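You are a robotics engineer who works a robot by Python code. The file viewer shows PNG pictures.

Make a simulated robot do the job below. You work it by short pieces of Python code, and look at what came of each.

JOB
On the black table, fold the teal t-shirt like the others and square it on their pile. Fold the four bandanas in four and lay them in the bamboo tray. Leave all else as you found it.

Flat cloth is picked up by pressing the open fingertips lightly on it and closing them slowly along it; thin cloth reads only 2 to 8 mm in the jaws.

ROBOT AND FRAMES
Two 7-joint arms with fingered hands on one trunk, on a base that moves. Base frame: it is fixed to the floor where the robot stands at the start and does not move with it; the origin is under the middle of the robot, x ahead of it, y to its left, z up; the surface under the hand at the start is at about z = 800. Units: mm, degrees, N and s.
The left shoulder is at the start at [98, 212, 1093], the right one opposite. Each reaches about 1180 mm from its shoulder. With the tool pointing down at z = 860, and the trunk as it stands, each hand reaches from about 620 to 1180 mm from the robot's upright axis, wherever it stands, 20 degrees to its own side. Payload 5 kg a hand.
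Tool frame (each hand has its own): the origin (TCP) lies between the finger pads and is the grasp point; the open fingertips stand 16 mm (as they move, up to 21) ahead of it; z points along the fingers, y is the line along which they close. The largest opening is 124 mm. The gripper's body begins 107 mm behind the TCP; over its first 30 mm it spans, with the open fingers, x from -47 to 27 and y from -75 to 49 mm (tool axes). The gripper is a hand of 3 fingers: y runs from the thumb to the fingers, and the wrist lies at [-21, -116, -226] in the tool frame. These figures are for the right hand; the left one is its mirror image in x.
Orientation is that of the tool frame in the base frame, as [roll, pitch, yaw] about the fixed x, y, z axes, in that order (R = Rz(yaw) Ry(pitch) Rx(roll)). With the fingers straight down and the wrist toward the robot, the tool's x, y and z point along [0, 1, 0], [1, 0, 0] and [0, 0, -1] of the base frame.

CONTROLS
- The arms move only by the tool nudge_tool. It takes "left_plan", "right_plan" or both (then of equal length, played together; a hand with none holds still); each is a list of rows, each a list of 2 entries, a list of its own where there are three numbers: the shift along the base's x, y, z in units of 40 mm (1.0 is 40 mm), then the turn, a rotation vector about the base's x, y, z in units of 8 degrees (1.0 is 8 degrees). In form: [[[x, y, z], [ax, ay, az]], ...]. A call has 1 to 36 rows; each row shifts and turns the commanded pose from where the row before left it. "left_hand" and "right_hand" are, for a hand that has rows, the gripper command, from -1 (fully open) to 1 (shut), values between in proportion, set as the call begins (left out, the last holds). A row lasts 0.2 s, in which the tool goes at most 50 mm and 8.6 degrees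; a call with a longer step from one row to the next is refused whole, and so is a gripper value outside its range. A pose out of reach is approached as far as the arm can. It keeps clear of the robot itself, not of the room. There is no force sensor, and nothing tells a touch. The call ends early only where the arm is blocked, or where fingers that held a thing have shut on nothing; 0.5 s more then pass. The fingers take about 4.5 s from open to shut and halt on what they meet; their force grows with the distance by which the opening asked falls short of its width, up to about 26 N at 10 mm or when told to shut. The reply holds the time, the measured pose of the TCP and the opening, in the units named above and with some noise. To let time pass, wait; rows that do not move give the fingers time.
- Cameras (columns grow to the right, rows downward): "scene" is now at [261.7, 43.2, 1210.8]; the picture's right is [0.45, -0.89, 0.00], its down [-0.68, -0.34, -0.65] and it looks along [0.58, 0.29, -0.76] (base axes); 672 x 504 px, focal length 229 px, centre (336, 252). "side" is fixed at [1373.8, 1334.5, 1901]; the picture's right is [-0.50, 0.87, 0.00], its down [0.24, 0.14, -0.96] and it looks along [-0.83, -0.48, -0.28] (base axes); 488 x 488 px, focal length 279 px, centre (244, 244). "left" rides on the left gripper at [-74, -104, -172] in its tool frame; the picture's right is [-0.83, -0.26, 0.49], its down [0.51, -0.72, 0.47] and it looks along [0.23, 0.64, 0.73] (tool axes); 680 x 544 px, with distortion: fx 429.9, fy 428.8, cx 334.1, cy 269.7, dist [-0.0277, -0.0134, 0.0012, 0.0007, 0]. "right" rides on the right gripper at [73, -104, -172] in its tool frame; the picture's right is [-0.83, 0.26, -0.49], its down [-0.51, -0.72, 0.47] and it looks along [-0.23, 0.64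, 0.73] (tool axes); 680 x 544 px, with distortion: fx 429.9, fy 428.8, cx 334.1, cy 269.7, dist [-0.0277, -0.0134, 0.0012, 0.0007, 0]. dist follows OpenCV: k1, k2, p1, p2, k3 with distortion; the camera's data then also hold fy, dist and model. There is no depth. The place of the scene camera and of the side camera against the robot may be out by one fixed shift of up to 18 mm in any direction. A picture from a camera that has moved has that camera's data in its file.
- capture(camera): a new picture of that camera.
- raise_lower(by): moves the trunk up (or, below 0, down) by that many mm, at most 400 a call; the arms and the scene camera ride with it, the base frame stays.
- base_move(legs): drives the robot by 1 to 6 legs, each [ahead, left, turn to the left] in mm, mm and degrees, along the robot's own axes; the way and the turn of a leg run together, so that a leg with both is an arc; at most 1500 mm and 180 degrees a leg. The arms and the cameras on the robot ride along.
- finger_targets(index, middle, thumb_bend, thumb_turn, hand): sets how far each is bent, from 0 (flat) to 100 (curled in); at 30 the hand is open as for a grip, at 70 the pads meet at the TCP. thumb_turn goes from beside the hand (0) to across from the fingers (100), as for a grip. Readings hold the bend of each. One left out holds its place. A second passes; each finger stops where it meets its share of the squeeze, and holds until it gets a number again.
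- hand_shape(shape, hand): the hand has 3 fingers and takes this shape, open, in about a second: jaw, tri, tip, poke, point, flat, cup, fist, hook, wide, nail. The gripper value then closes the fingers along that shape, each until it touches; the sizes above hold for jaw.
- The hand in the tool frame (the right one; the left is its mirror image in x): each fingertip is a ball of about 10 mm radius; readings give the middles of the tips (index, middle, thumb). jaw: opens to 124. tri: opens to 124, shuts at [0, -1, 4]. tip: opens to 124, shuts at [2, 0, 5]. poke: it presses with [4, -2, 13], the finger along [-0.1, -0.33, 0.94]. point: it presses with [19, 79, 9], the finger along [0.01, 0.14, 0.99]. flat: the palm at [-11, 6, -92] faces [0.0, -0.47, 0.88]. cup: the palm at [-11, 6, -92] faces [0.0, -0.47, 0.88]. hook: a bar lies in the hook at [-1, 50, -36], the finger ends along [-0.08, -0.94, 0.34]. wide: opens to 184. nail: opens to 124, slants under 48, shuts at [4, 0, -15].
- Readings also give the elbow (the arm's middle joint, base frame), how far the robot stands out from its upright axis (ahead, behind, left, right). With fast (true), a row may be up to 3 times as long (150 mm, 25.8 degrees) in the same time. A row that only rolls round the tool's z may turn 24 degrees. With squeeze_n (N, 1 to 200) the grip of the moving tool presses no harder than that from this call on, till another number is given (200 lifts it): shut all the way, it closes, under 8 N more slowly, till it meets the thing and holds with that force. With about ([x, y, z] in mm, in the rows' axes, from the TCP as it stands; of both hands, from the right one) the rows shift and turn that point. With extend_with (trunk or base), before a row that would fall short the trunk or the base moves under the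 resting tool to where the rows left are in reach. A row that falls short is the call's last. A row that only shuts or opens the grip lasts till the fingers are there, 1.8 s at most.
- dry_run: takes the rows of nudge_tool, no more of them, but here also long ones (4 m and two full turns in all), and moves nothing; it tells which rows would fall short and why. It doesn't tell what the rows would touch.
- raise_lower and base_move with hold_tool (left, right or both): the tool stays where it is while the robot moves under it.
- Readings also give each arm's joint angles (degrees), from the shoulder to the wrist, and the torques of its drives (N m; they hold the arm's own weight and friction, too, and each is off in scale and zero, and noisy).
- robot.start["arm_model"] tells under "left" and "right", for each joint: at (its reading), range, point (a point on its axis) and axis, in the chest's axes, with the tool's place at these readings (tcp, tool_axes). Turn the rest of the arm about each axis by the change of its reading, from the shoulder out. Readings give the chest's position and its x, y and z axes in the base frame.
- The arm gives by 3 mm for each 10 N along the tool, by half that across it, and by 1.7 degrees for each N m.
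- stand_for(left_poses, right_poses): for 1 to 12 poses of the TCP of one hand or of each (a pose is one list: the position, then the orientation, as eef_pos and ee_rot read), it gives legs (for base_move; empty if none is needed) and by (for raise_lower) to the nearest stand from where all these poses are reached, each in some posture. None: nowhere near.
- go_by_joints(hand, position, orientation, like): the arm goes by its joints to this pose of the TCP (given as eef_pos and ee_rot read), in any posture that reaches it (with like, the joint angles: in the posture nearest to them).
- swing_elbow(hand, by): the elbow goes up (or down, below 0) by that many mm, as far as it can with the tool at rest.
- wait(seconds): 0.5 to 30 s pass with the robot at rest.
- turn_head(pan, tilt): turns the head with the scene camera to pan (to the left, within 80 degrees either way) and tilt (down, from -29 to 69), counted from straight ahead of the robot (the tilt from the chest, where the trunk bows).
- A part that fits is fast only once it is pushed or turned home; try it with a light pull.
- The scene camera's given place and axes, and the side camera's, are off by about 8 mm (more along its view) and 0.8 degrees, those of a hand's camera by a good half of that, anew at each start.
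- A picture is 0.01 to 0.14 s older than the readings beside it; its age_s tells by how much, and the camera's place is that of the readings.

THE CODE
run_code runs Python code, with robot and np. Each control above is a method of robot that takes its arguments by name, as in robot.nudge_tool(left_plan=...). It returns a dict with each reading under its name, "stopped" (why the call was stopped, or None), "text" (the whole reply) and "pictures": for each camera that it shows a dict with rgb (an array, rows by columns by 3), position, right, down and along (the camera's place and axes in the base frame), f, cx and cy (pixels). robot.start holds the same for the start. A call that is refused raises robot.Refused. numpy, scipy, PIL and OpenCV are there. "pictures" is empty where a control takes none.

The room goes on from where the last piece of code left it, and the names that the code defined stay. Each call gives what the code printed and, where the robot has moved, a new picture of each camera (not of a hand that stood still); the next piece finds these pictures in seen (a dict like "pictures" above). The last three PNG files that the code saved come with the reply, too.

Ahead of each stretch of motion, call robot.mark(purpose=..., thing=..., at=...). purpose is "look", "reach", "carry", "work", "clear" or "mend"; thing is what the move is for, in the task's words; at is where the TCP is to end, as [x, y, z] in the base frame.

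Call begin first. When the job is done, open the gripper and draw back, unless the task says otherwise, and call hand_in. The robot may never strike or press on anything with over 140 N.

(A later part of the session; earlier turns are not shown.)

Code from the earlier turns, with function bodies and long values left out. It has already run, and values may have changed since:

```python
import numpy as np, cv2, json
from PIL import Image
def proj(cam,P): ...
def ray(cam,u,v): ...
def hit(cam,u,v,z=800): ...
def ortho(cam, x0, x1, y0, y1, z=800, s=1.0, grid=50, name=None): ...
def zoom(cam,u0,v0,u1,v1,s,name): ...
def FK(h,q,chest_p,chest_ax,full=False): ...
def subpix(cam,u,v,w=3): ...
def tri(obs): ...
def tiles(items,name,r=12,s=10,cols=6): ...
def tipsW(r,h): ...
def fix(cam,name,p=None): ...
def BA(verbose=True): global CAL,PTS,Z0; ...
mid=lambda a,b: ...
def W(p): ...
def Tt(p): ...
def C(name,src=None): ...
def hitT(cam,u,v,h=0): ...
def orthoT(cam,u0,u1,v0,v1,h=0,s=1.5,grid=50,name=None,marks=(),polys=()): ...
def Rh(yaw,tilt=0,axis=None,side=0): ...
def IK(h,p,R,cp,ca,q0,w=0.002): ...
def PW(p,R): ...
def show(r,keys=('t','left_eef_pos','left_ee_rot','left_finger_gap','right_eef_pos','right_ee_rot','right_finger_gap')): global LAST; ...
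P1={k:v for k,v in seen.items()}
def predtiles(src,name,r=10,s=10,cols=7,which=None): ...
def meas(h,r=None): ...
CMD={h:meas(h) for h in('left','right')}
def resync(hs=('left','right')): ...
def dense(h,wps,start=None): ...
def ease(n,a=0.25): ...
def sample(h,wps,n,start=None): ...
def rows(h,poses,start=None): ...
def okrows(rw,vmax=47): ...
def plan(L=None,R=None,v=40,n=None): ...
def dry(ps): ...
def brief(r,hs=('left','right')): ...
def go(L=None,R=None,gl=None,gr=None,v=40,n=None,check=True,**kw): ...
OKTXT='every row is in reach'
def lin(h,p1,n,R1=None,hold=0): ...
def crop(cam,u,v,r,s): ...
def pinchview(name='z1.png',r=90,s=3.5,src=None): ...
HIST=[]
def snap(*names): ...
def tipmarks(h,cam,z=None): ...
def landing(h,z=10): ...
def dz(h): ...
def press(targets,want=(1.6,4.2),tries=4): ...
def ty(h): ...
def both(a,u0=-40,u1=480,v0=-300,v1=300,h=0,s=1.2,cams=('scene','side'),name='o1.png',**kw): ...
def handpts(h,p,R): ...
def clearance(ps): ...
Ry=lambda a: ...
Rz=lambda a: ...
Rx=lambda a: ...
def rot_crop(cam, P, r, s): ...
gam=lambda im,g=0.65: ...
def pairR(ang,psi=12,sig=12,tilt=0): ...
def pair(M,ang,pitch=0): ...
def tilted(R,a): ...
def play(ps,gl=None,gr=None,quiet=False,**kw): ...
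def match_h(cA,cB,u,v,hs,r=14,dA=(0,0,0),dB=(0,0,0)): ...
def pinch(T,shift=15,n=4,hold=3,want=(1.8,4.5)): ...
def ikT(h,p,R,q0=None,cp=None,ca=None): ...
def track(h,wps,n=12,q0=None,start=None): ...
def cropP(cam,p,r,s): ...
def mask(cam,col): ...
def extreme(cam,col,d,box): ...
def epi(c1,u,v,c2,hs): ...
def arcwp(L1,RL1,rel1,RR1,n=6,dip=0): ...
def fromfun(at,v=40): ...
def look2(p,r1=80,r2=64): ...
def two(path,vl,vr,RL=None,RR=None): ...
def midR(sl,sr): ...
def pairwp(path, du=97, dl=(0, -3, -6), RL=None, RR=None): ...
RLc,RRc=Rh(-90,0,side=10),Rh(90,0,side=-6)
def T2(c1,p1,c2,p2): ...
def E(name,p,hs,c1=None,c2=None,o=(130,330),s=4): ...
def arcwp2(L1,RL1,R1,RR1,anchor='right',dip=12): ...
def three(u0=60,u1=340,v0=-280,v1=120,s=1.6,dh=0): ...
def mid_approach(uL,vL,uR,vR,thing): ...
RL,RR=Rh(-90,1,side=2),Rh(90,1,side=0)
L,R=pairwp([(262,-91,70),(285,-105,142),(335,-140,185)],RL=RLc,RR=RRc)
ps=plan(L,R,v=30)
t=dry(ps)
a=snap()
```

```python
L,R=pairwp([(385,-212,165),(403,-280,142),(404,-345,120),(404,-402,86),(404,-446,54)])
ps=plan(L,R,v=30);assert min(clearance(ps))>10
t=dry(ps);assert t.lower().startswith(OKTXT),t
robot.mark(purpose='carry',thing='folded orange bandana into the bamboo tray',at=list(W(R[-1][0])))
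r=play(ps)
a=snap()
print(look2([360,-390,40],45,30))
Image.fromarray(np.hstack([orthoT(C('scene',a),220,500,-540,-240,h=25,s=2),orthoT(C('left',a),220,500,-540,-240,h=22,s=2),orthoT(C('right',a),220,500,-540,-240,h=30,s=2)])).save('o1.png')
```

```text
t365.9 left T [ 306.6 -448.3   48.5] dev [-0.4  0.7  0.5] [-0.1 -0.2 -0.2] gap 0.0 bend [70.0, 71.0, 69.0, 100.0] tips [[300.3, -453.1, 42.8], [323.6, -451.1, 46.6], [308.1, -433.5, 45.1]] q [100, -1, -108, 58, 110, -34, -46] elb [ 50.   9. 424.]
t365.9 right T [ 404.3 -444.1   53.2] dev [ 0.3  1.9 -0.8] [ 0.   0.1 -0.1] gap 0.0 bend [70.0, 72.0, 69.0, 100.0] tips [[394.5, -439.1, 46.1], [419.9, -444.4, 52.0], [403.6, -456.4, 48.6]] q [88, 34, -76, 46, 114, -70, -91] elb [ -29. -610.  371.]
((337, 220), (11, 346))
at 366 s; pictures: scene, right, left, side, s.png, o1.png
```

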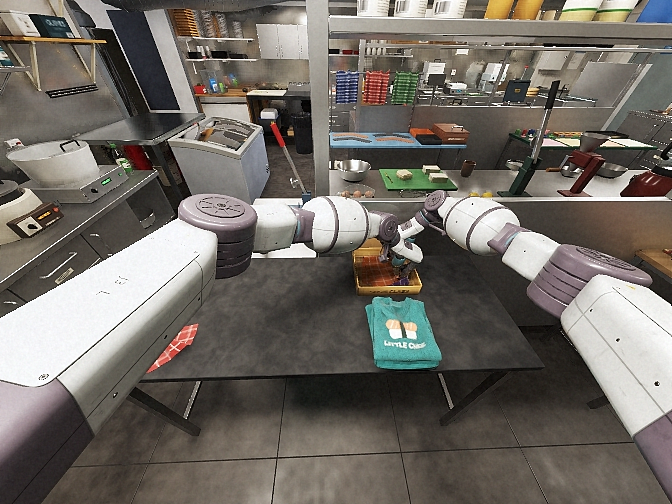

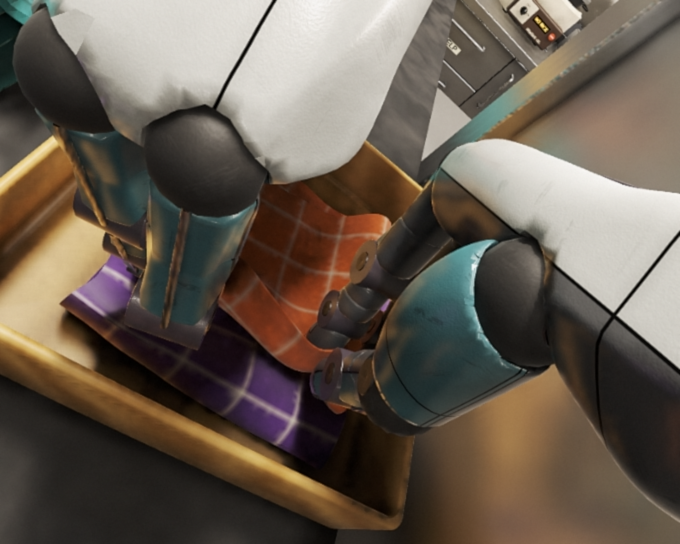

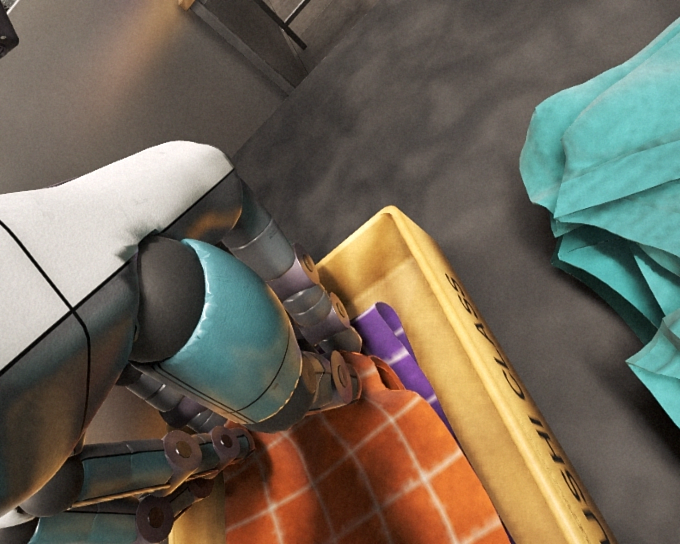

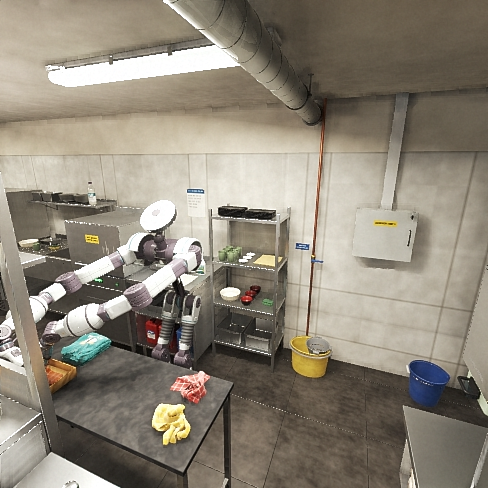

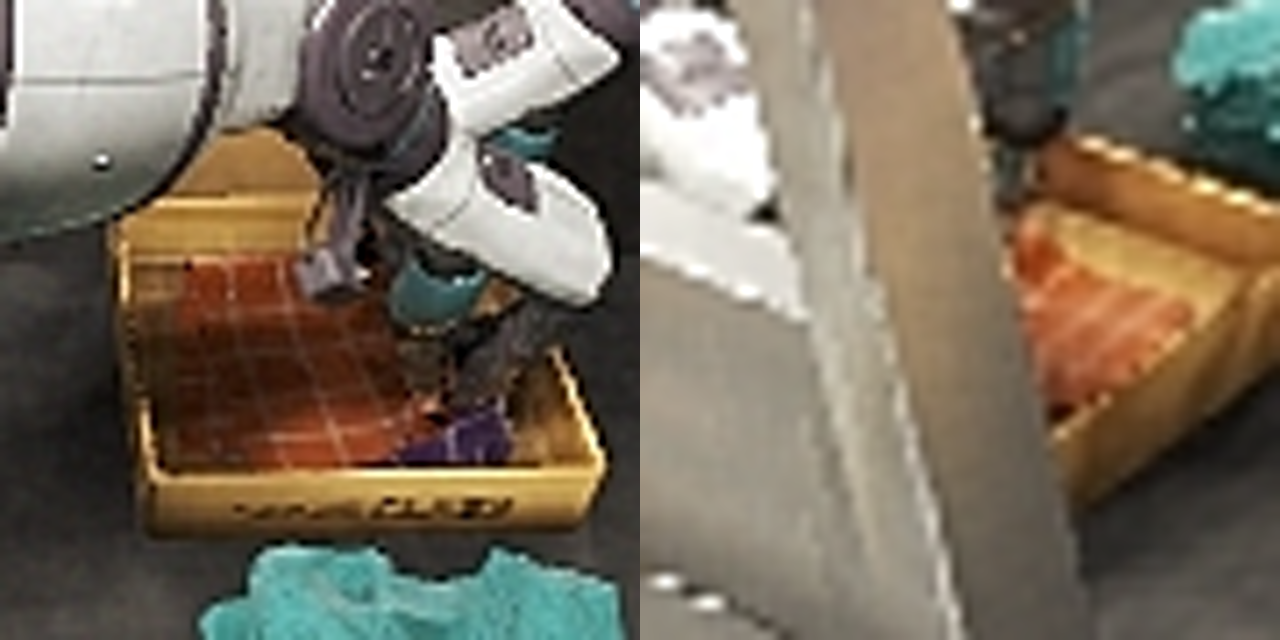

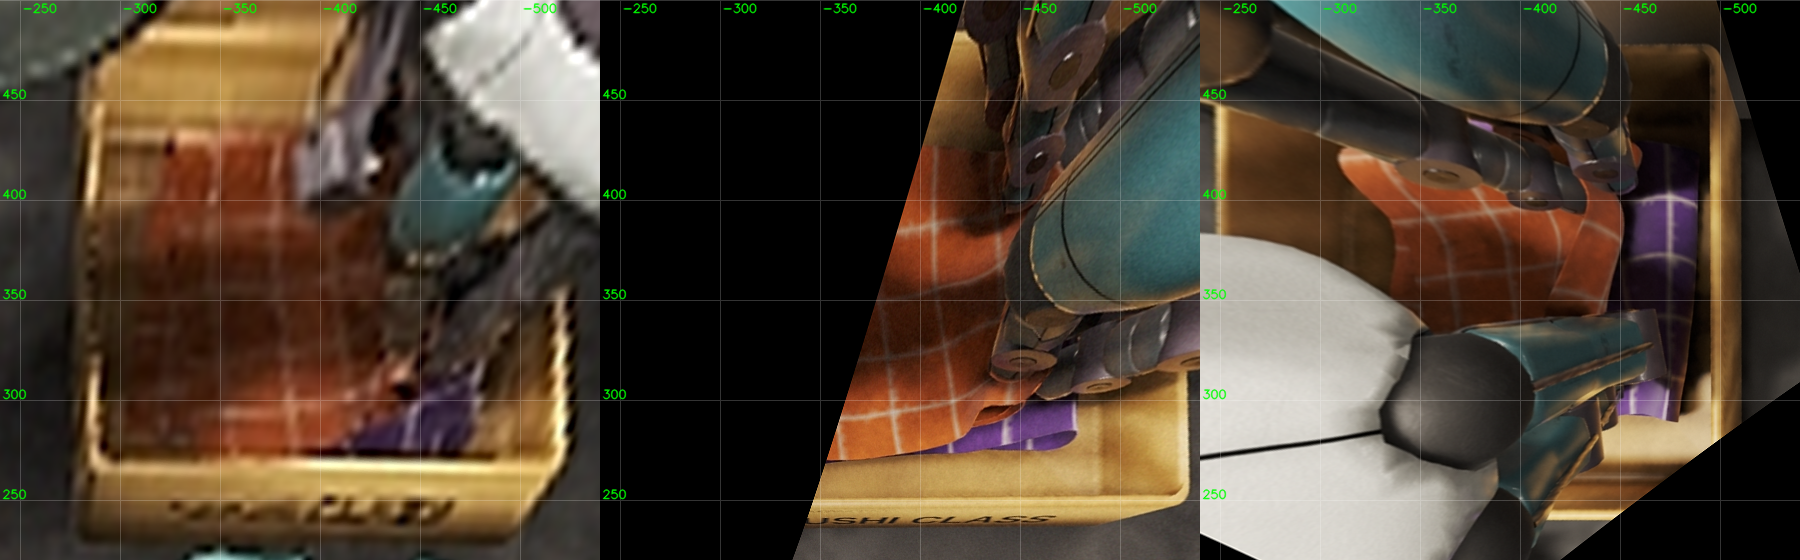

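```python
def views(P,col,minfr=0.3,R=130):
    out=[]
    for k,hh in enumerate(HIST):
        for n in('left','right'):
            if n in hh:
                c=fix(hh[n],n);Pw=W(np.array(P,float));uv=proj(c,Pw);d=np.linalg.norm(np.array(c['position'])-Pw)
                if 20<uv[0]<660 and 20<uv[1]<524 and (Pw-np.array(c['position']))@np.array(c['along'])>0:
                    m=mask(c,col);rr=int(430*R/d);x,y=int(uv[0]),int(uv[1])
                    s=m[max(0,y-rr):y+rr,max(0,x-rr):x+rr].sum()
                    if s/rr**2>minfr: out.append((int(s),k,n,round(d)))
    return sorted(out,reverse=True)
vr=views([100,350,10],'red');vy=views([320,370,10],'yellow');print(vr[:8]);print(vy[:8])
ims=[orthoT(fix(P1['left'],'left'),-40,470,200,540,h=-3,s=1.7)]
for s,k,n,d in vr[:2]: ims.append(orthoT(fix(HIST[k][n],n),-40,470,200,540,h=-3 if n=='left' else 5,s=1.7))
Image.fromarray(np.hstack(ims)).save('o1.png')
```

```text
[(9635, 14, 'right', 464), (8732, 84, 'right', 783), (8139, 0, 'right', 411), (8024, 13, 'right', 519), (7459, 84, 'left', 633), (6822, 77, 'right', 805), (6814, 76, 'right', 805), (3805, 83, 'right', 809)]
[(11675, 18, 'left', 403), (11511, 13, 'left', 404), (11508, 14, 'left', 404), (5594, 85, 'left', 530), (4278, 60, 'right', 613), (4227, 86, 'left', 532), (4071, 61, 'right', 605), (4025, 89, 'right', 614)]
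at 366 s; pictures: o1.png
```

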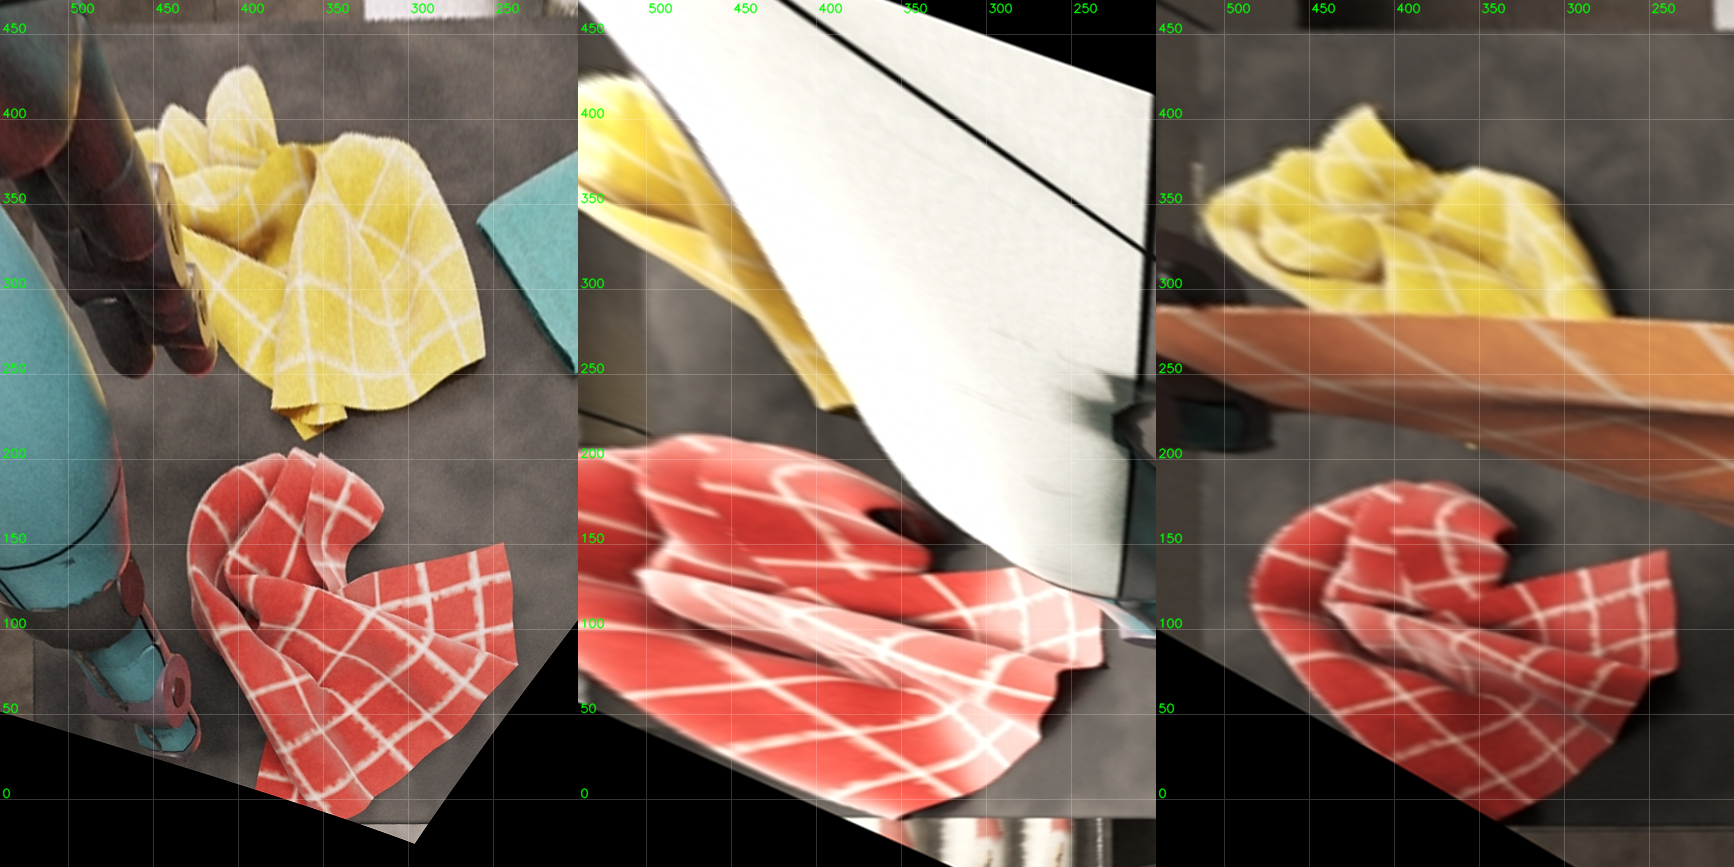

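```python
def tray_release(thing):
    pl,pr=CMD['left'][0],CMD['right'][0]
    robot.mark(purpose='clear',thing=thing+' in the tray',at=list(W(pr+[-2,-18,70])))
    ps={'left':lin('left',pl,1,hold=2),'right':lin('right',pr,1,hold=2)}
    p2=plan([(pl+[0,-10,4],None),(pl+[0,-16,25],None),(pl+[-4,-16,70],None)],[(pr+[0,-10,4],None),(pr+[0,-16,25],None),(pr+[-2,-18,70],None)],v=24)
    for h in ps: ps[h]+=p2[h]
    return play(ps,0.68,0.68,quiet=True)
tray_release('orange bandana')
L=[(np.array([270,-380,165.]),Rh(-86,0,side=8)),(np.array([190,-50,165.]),Rh(-72)),(np.array([135,230,115.]),Rh(-60)),(np.array([126,272,70.]),Rh(-58,1))]
R=[(np.array([385,-470,160.]),Rh(80,0,side=-3)),(np.array([300,-400,185.]),Rh(45,0,side=15)),(np.array([200,-260,165.]),Rh(12,0,side=32)),(np.array([170,-190,145.]),Rh(0,0,side=38))]
ps=plan(L,R,v=47);print(len(ps['left']),clearance(ps));assert min(clearance(ps))>10
t=dry(ps);assert t.lower().startswith(OKTXT),t
robot.mark(purpose='reach',thing='red bandana, corner',at=list(W(np.array([126,275,10.]))))
r=play(ps,0.52,0.45)
a=snap()
Image.fromarray(np.hstack([orthoT(C('scene',a),220,500,-540,-240,h=25,s=2.4),orthoT(C('left',a),30,198,180,380,h=-4,s=4,grid=20,marks=landing('left'))])).save('o1.png')
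```

```text
23 [25, 28, 34, 44, 55, 75, 91, 111, 134, 160, 187, 215, 241, 267, 292, 316, 338, 354, 365, 370, 372, 372, 372]
t373.6 left T [125.6 272.4  69.8] dev [-0.4  0.4 -0.2] [-0.2 -0.1 -0.1] gap 27.9 bend [60.0, 60.0, 61.0, 100.0] tips [[130.8, 247.5, 65.7], [152.1, 260.5, 65.8], [112.2, 294.2, 64.8]] q [102, 79, -109, 101, 118, -37, -57] elb [-296.  517.  485.]
t373.6 right T [ 171.4 -188.5  144. ] dev [ 1.4  1.5 -1. ] [-0.   0.  -0.4] gap 34.4 bend [59.0, 59.0, 59.0, 100.0] tips [[198.9, -178.6, 145.3], [198.5, -197.6, 130.8], [144.6, -186.2, 141.6]] q [78, 54, -80, 121, 34, -43, 96] elb [-150. -734.  354.]
at 374 s; pictures: scene, right, left, side, o1.png
```

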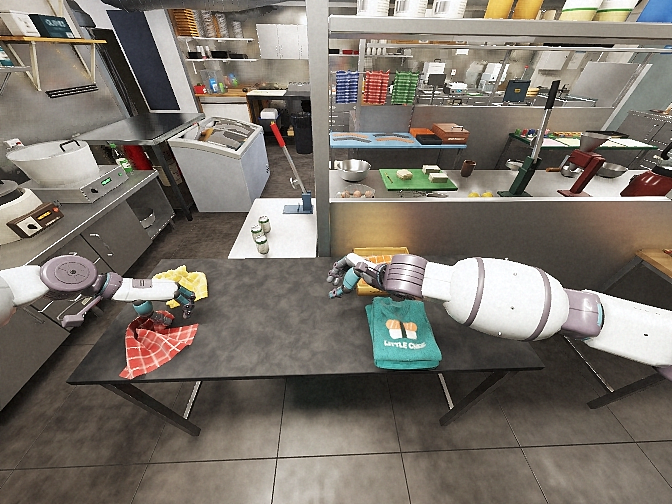

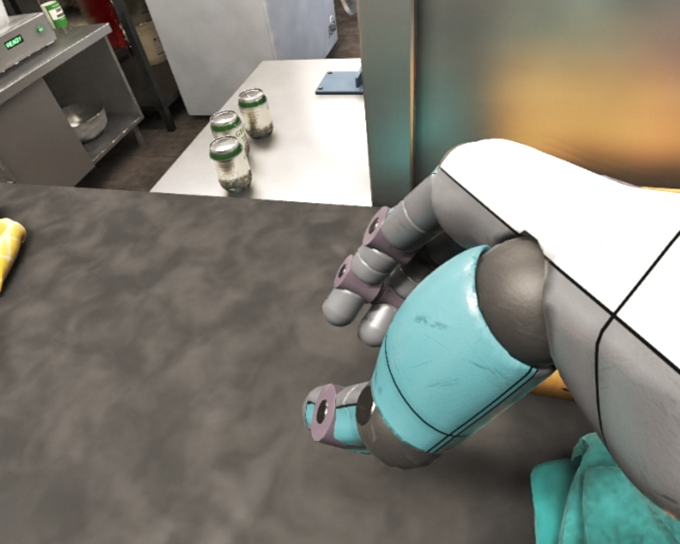

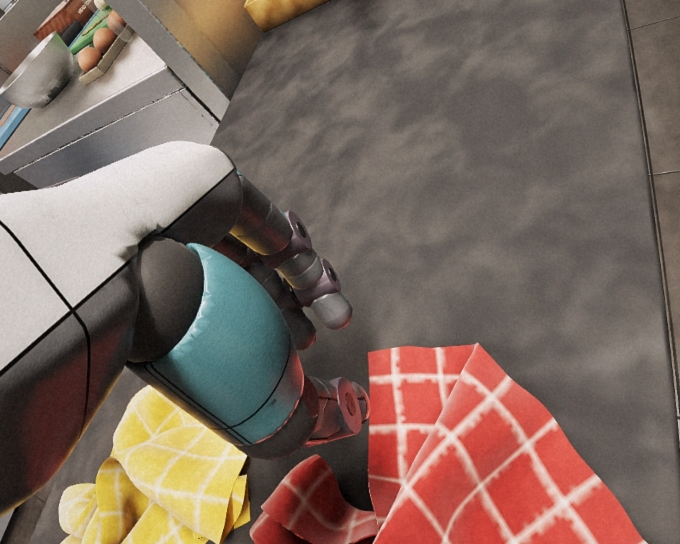

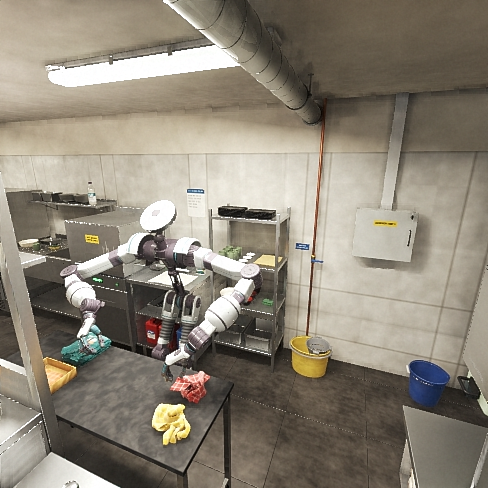

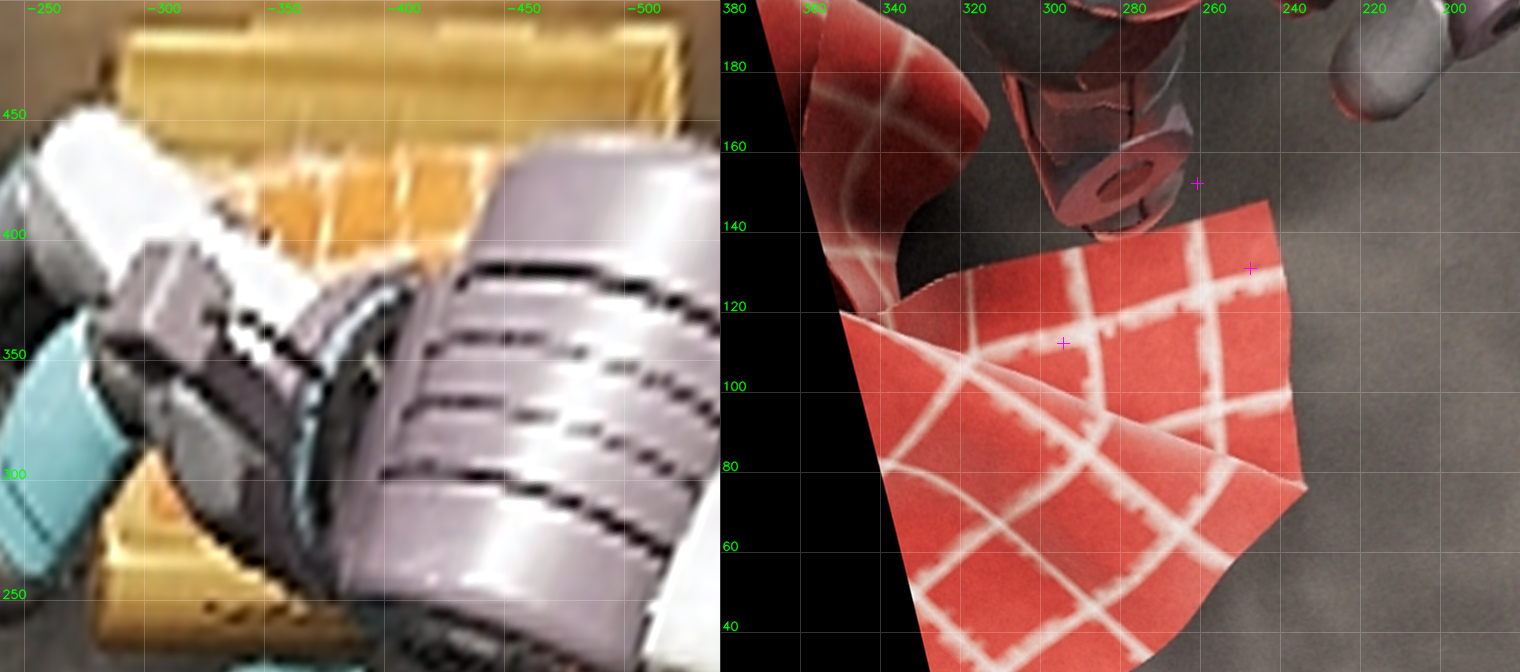

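```python
Rr=Rh(-75,1)
r=go([(np.array([119,271,28.]),Rr)],None,v=25,quiet=True)
r=pinch({'left':(np.array([119,271,7.5]),Rr,0)},shift=0,n=1,hold=2,want=(2.2,5))
robot.mark(purpose='carry',thing='red bandana by its corner',at=list(W(np.array([200,-20,350.]))))
r=go([(np.array([122,262,45.]),None),(np.array([130,245,100.]),Rh(-80))],None,v=22)
a=snap('left','right','scene')
Image.fromarray(np.hstack([crop(a['left'],380,400,130,3),crop(a['scene'],185,320,65,6)])).save('h.png')
```

```text
{'left': (np.float64(7.5), np.float64(4.2))}
t375.5 left T [118.5 271.1  11.7] dev [-0.5  0.1  4.2] [ 0.4 -0.3  0.1] gap 28.1 bend [60.0, 60.0, 60.0, 100.0] tips [[116.2, 245.8, 7.3], [140.4, 252.1, 7.6], [111.9, 294.8, 8.4]] q [96, 73, -108, 93, 128, -44, -81] elb [-256.  502.  462.]
t378.0 left T [118.9 271.6  11.6] dev [-0.1  0.6  4.1] [ 0.5 -0.3  0.1] gap 0.0 bend [70.0, 72.0, 70.0, 100.0] tips [[108.6, 267.1, 6.2], [134.6, 275.5, 7.2], [118.3, 277.6, 7.0]] q [96, 73, -108, 93, 128, -44, -81] elb [-256.  502.  462.]
t379.7 left T [129.5 245.6 100.7] dev [-0.5  0.6  0.7] [-0.1 -0.3  0.2] gap 0.0 bend [70.0, 71.0, 70.0, 100.0] tips [[120.8, 238.1, 96.0], [144.9, 242.7, 97.2], [130.4, 252.5, 98.4]] q [104, 74, -106, 98, 124, -52, -75] elb [-259.  505.  487.]
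at 380 s; pictures: scene, left, side, h.png
```

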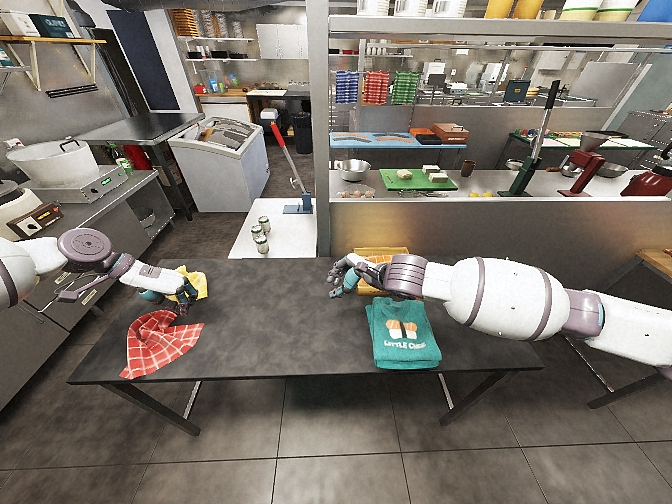

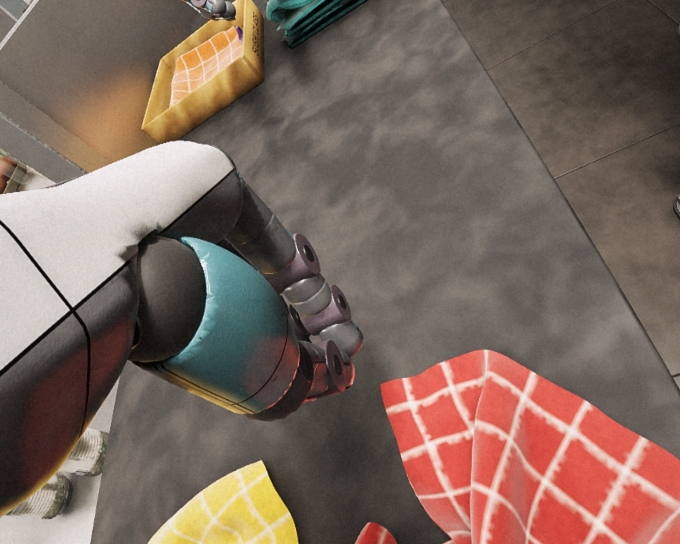

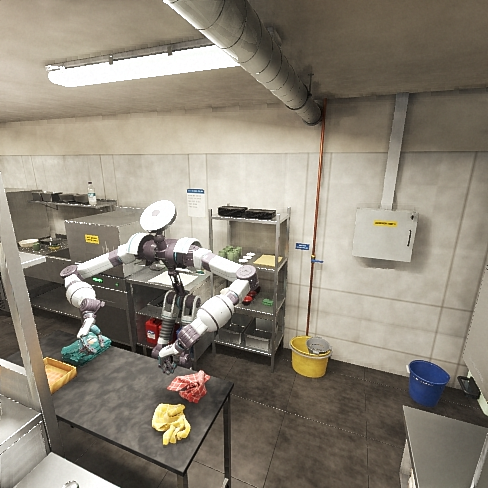

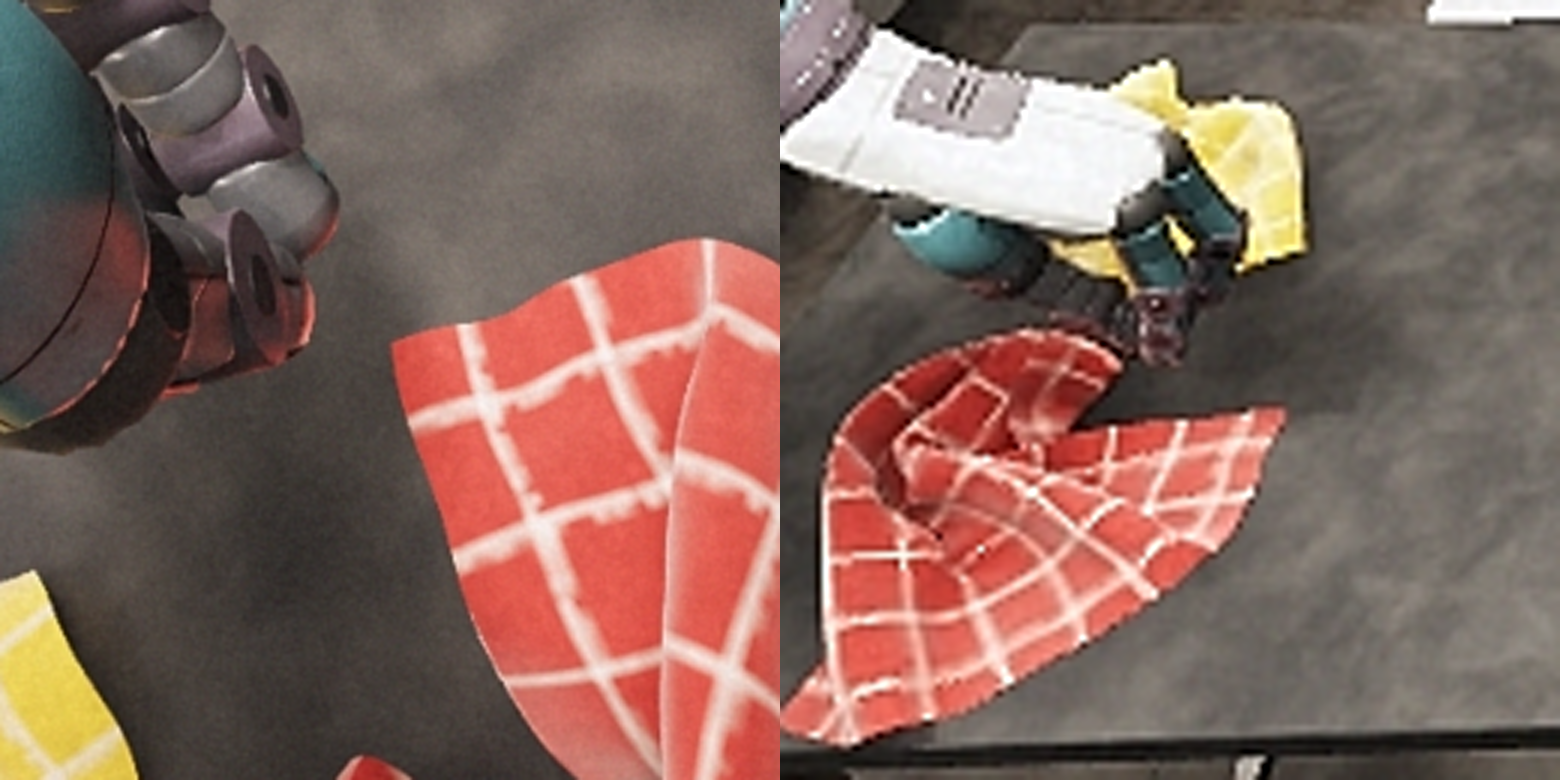

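```python
def lay(yaw,p,gap):
    R=Rh(yaw);s=gap/2+10.5
    return [np.array(p[:2])+(R@np.array(x))[:2] for x in([-9,s,0],[16,s,0],[0,-s,0])]
orthoT(C('left',a),30,200,180,380,h=-4,s=4,grid=20,marks=lay(-76,[120,263],42),name='o1.png');
```

```text
at 380 s; pictures: o1.png
```

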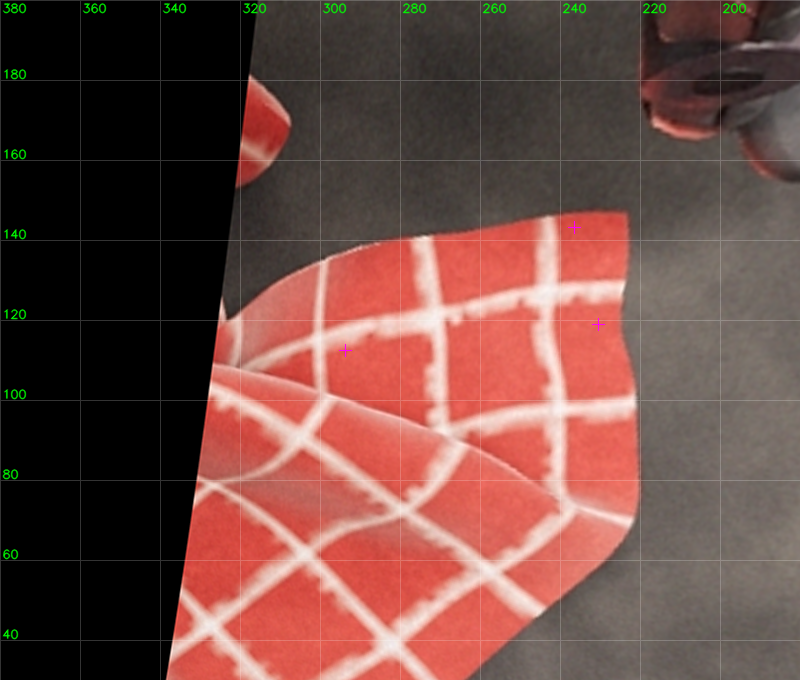

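```python
robot.mark(purpose='mend',thing='red bandana, pinch the corner again',at=list(W(np.array([121,264,9.]))))
Rr=Rh(-83,0.5)
ps=plan([(np.array([122,262,55.]),Rr),(np.array([121,264,28.]),None)],None,v=16)
ps['left']+=[ps['left'][-1]]
r=play(ps,0.3,None)
r=pinch({'left':(np.array([121,264,8.5]),Rr,0)},shift=0,n=1,hold=3,want=(2.2,5))
a=snap('left');im0=crop(a['left'],380,380,90,4)
r=go([(np.array([123,260,45.]),None)],None,v=16)
a=snap('left')
Image.fromarray(np.hstack([im0,crop(a['left'],380,380,90,4)])).save('h.png')
```

```text
t381.3 left T [121.2 264.8  28.2] dev [0.2 0.8 0.2] [ 0.2 -0.3 -0. ] gap 43.0 bend [56.0, 56.0, 56.0, 100.0] tips [[116.6, 232.8, 23.3], [141.3, 235.6, 24.0], [116.2, 297.0, 24.0]] q [98, 72, -108, 93, 128, -50, -86] elb [-244.  499.  466.]
{'left': (np.float64(8.5), np.float64(3.1))}
t382.3 left T [120.5 264.4  11.6] dev [-0.5  0.4  3.1] [ 0.2 -0.4 -0. ] gap 43.7 bend [56.0, 56.0, 56.0, 100.0] tips [[116.0, 232.4, 6.7], [140.6, 235.2, 7.4], [115.6, 296.6, 7.4]] q [96, 71, -107, 91, 128, -49, -87] elb [-240.  496.  458.]
t385.4 left T [121.2 264.4  12.3] dev [0.2 0.4 3.8] [ 0.  -0.4 -0. ] gap 0.0 bend [70.0, 72.0, 70.0, 100.0] tips [[114.1, 257.5, 7.2], [136.7, 265.6, 7.2], [119.9, 276.9, 7.7]] q [96, 71, -107, 91, 129, -49, -88] elb [-240.  495.  458.]
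t386.5 left T [123.5 260.2  45.9] dev [0.5 0.2 0.9] [-0.2 -0.3 -0. ] gap 0.0 bend [70.0, 72.0, 70.0, 100.0] tips [[120.3, 253.7, 40.6], [138.0, 261.1, 41.4], [123.3, 271.5, 41.6]] q [99, 72, -107, 94, 127, -51, -84] elb [-248.  501.  471.]
at 387 s; pictures: scene, left, side, h.png
```

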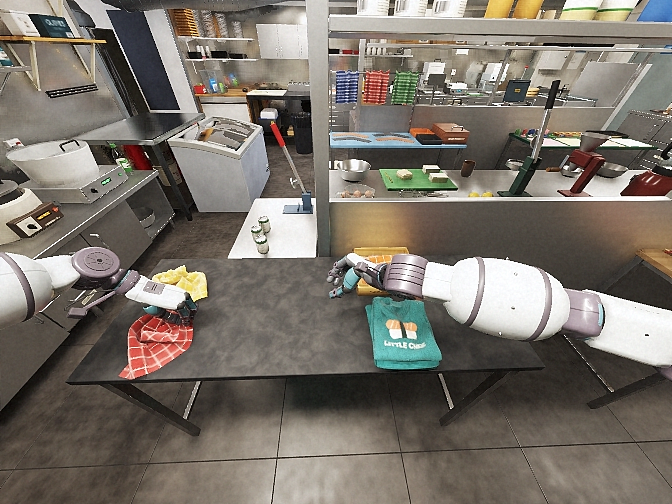

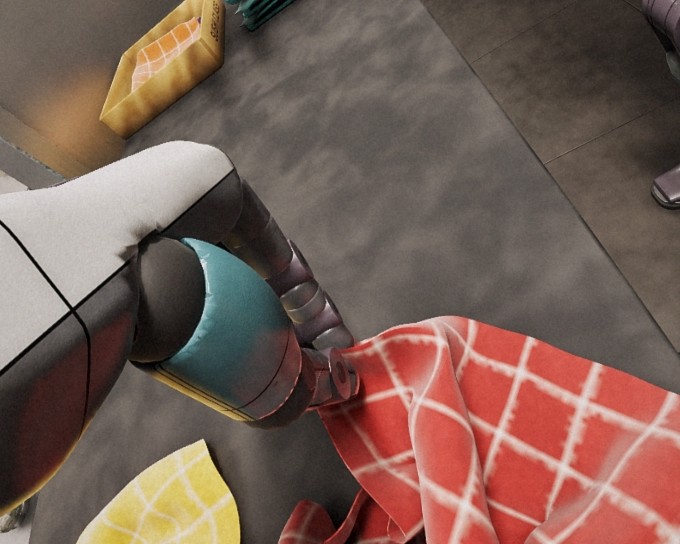

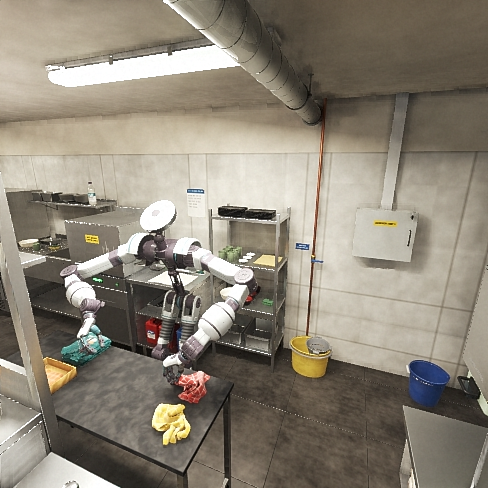

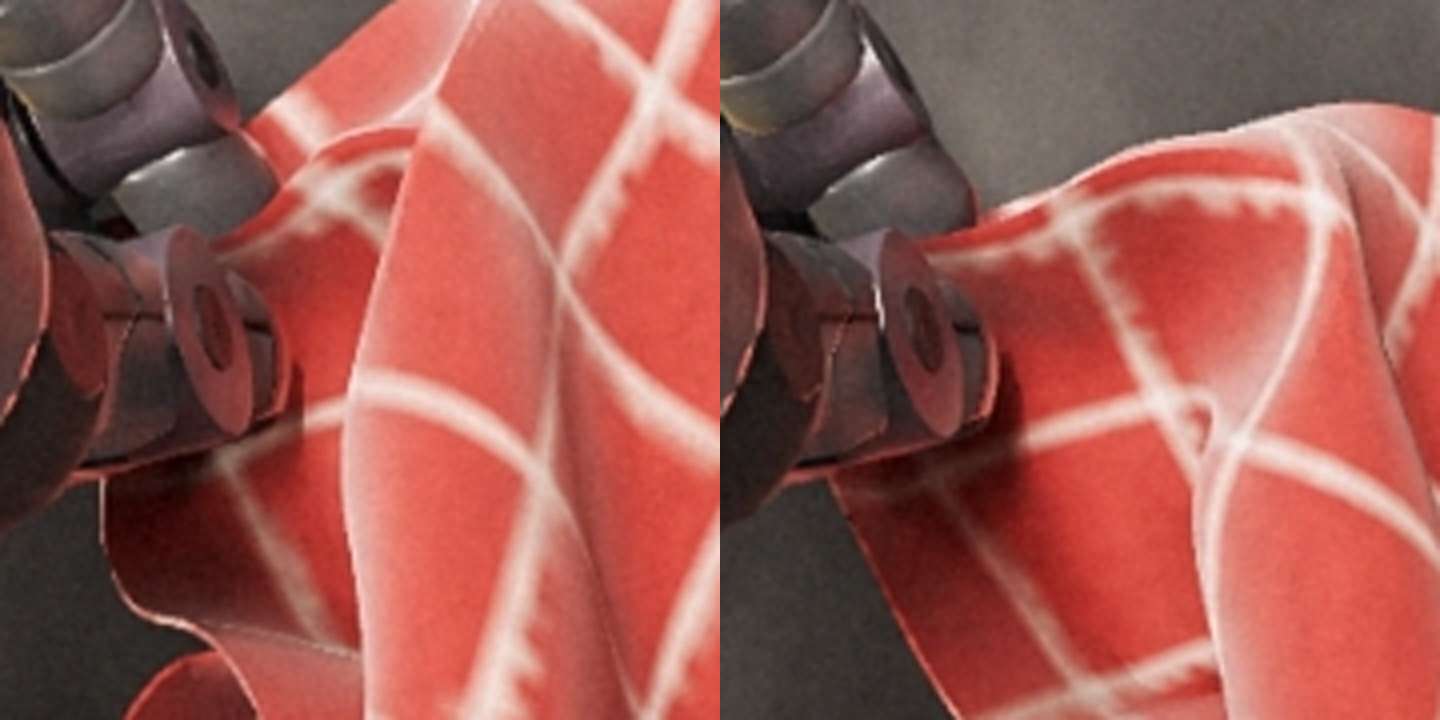

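```python
L=[(np.array([135,235,200.]),Rh(-84,0,side=12)),(np.array([150,130,365.]),Rh(-87,0,side=32)),(np.array([155,10,362.]),Rh(-88,0,side=40))]
ps=plan(L,None,v=40);print(len(ps['left']),clearance(ps));t=dry(ps);assert t.lower().startswith(OKTXT),t
robot.mark(purpose='carry',thing='red bandana by its corner',at=list(W(L[-1][0])))
r=play(ps)
a=snap();a=snap()
cl,cr,cs,cd=[C(n,a) for n in('left','right','scene','side')]
i1,o1=cropP(cs,[155,0,170],50,8);i2,o2=cropP(cd,[155,0,170],40,10);print(o1,o2)
Image.fromarray(np.hstack([i1,i2])).save('s.png')
```

```text
18 [349, 347, 345, 343, 342, 341, 342, 341, 341, 327, 312, 294, 272, 245, 216, 193, 178, 170]
t390.7 left T [154.7   9.8 362.2] dev [-0.3 -0.2  0.2] [ 0.  -0.1 -0. ] gap 0.0 bend [70.0, 72.0, 70.0, 100.0] tips [[155.3, 3.8, 355.5], [169.0, 10.7, 368.4], [158.0, 21.2, 359.8]] q [119, 70, -96, 131, 78, -40, -33] elb [-224.  491.  546.]
(214, 236) (87, 309)
at 393 s; pictures: scene, left, side, s.png
```

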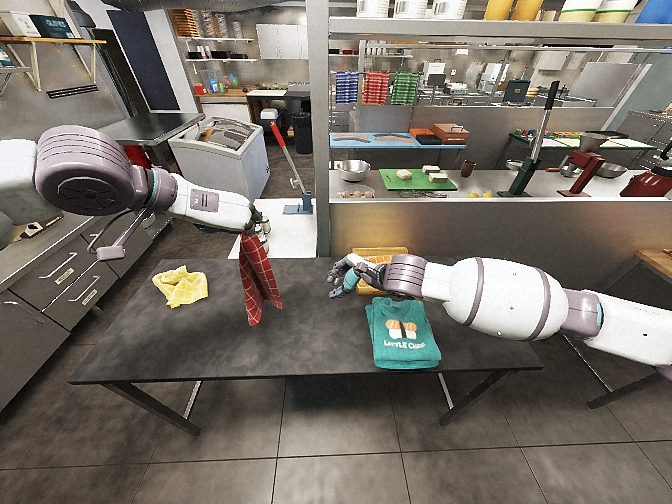

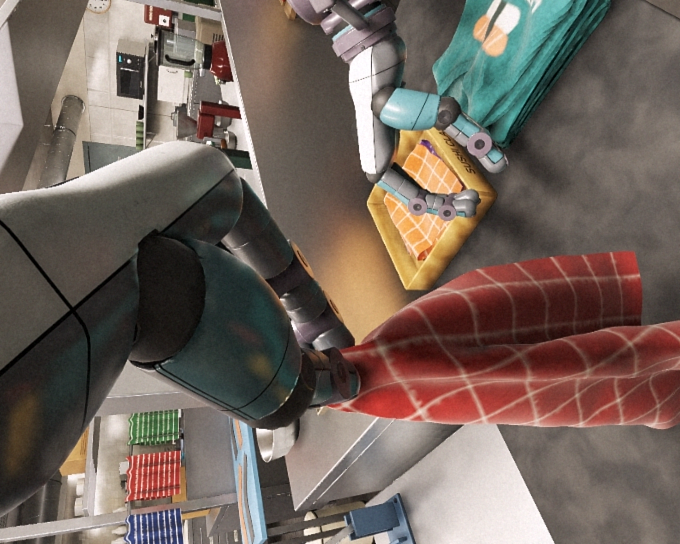

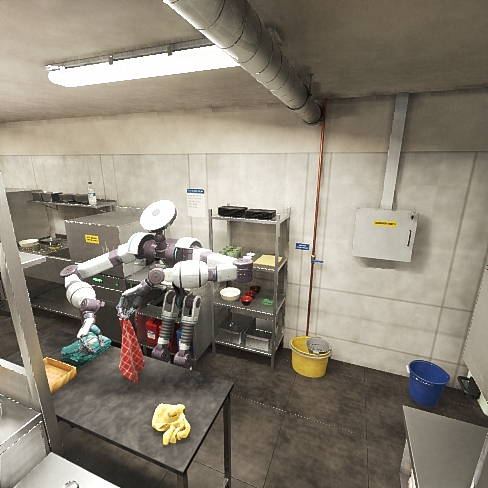

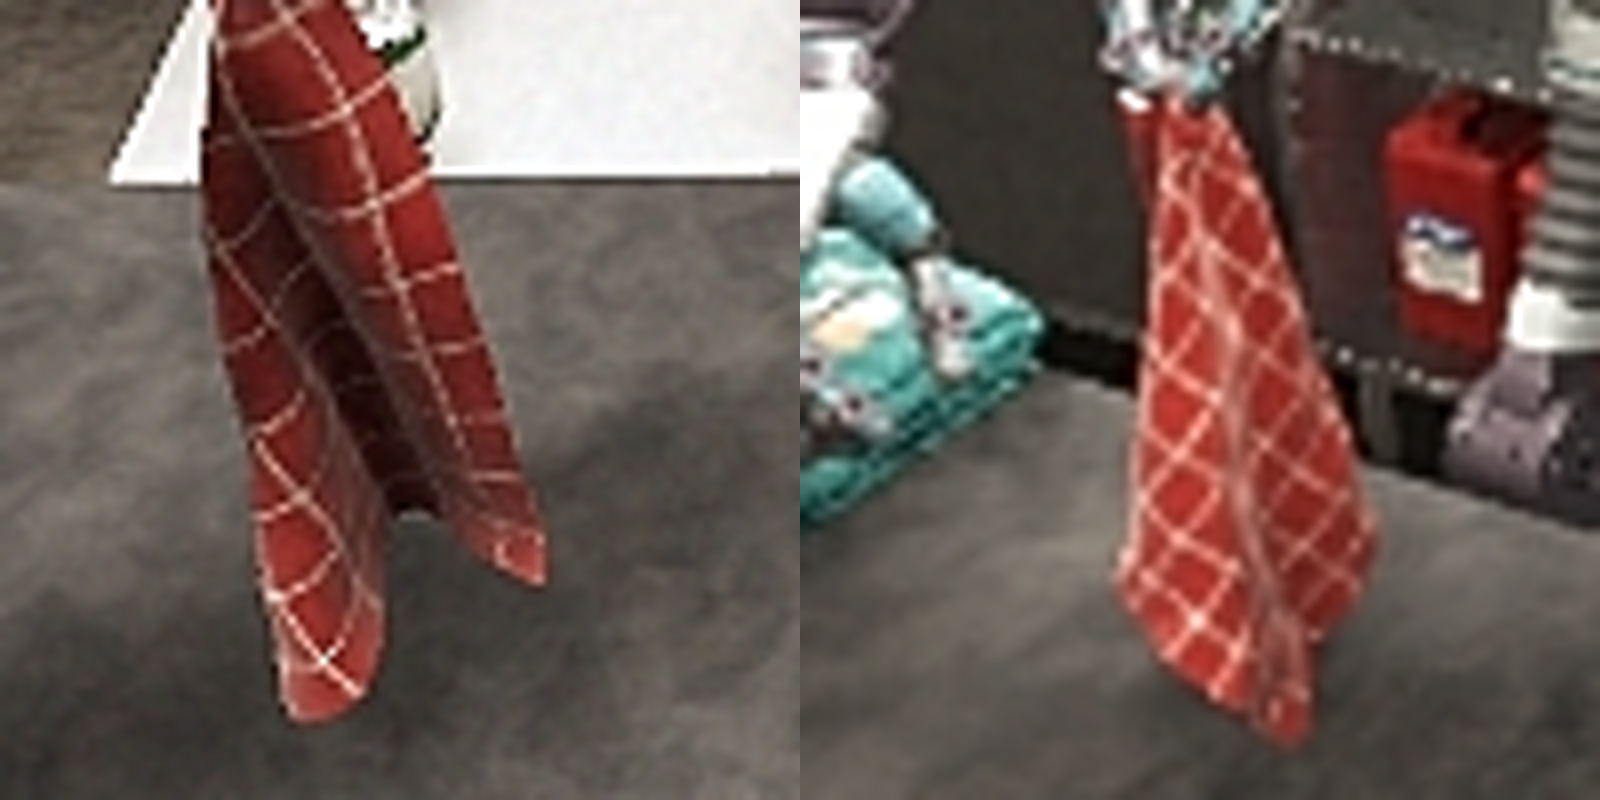

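```python
a=snap();cl,cr,cs,cd=[C(n,a) for n in('left','right','scene','side')]
Image.fromarray(np.hstack([crop(cl,580,310,100,4),crop(cr,110,260,133,3)[:800,:800].repeat(1,0) if False else cv2.resize(crop(cr,120,270,150,1),(800,800),interpolation=cv2.INTER_CUBIC)])).save('h.png')
Image.fromarray(crop(cs,270,295,35,10)).save('s.png')
print(T2(cl,(635,251),cs,(281.8,309.1)))
```

```text
(array([115., -45., 114.]), [2.3, 2.3])
at 393 s; pictures: h.png, s.png
```

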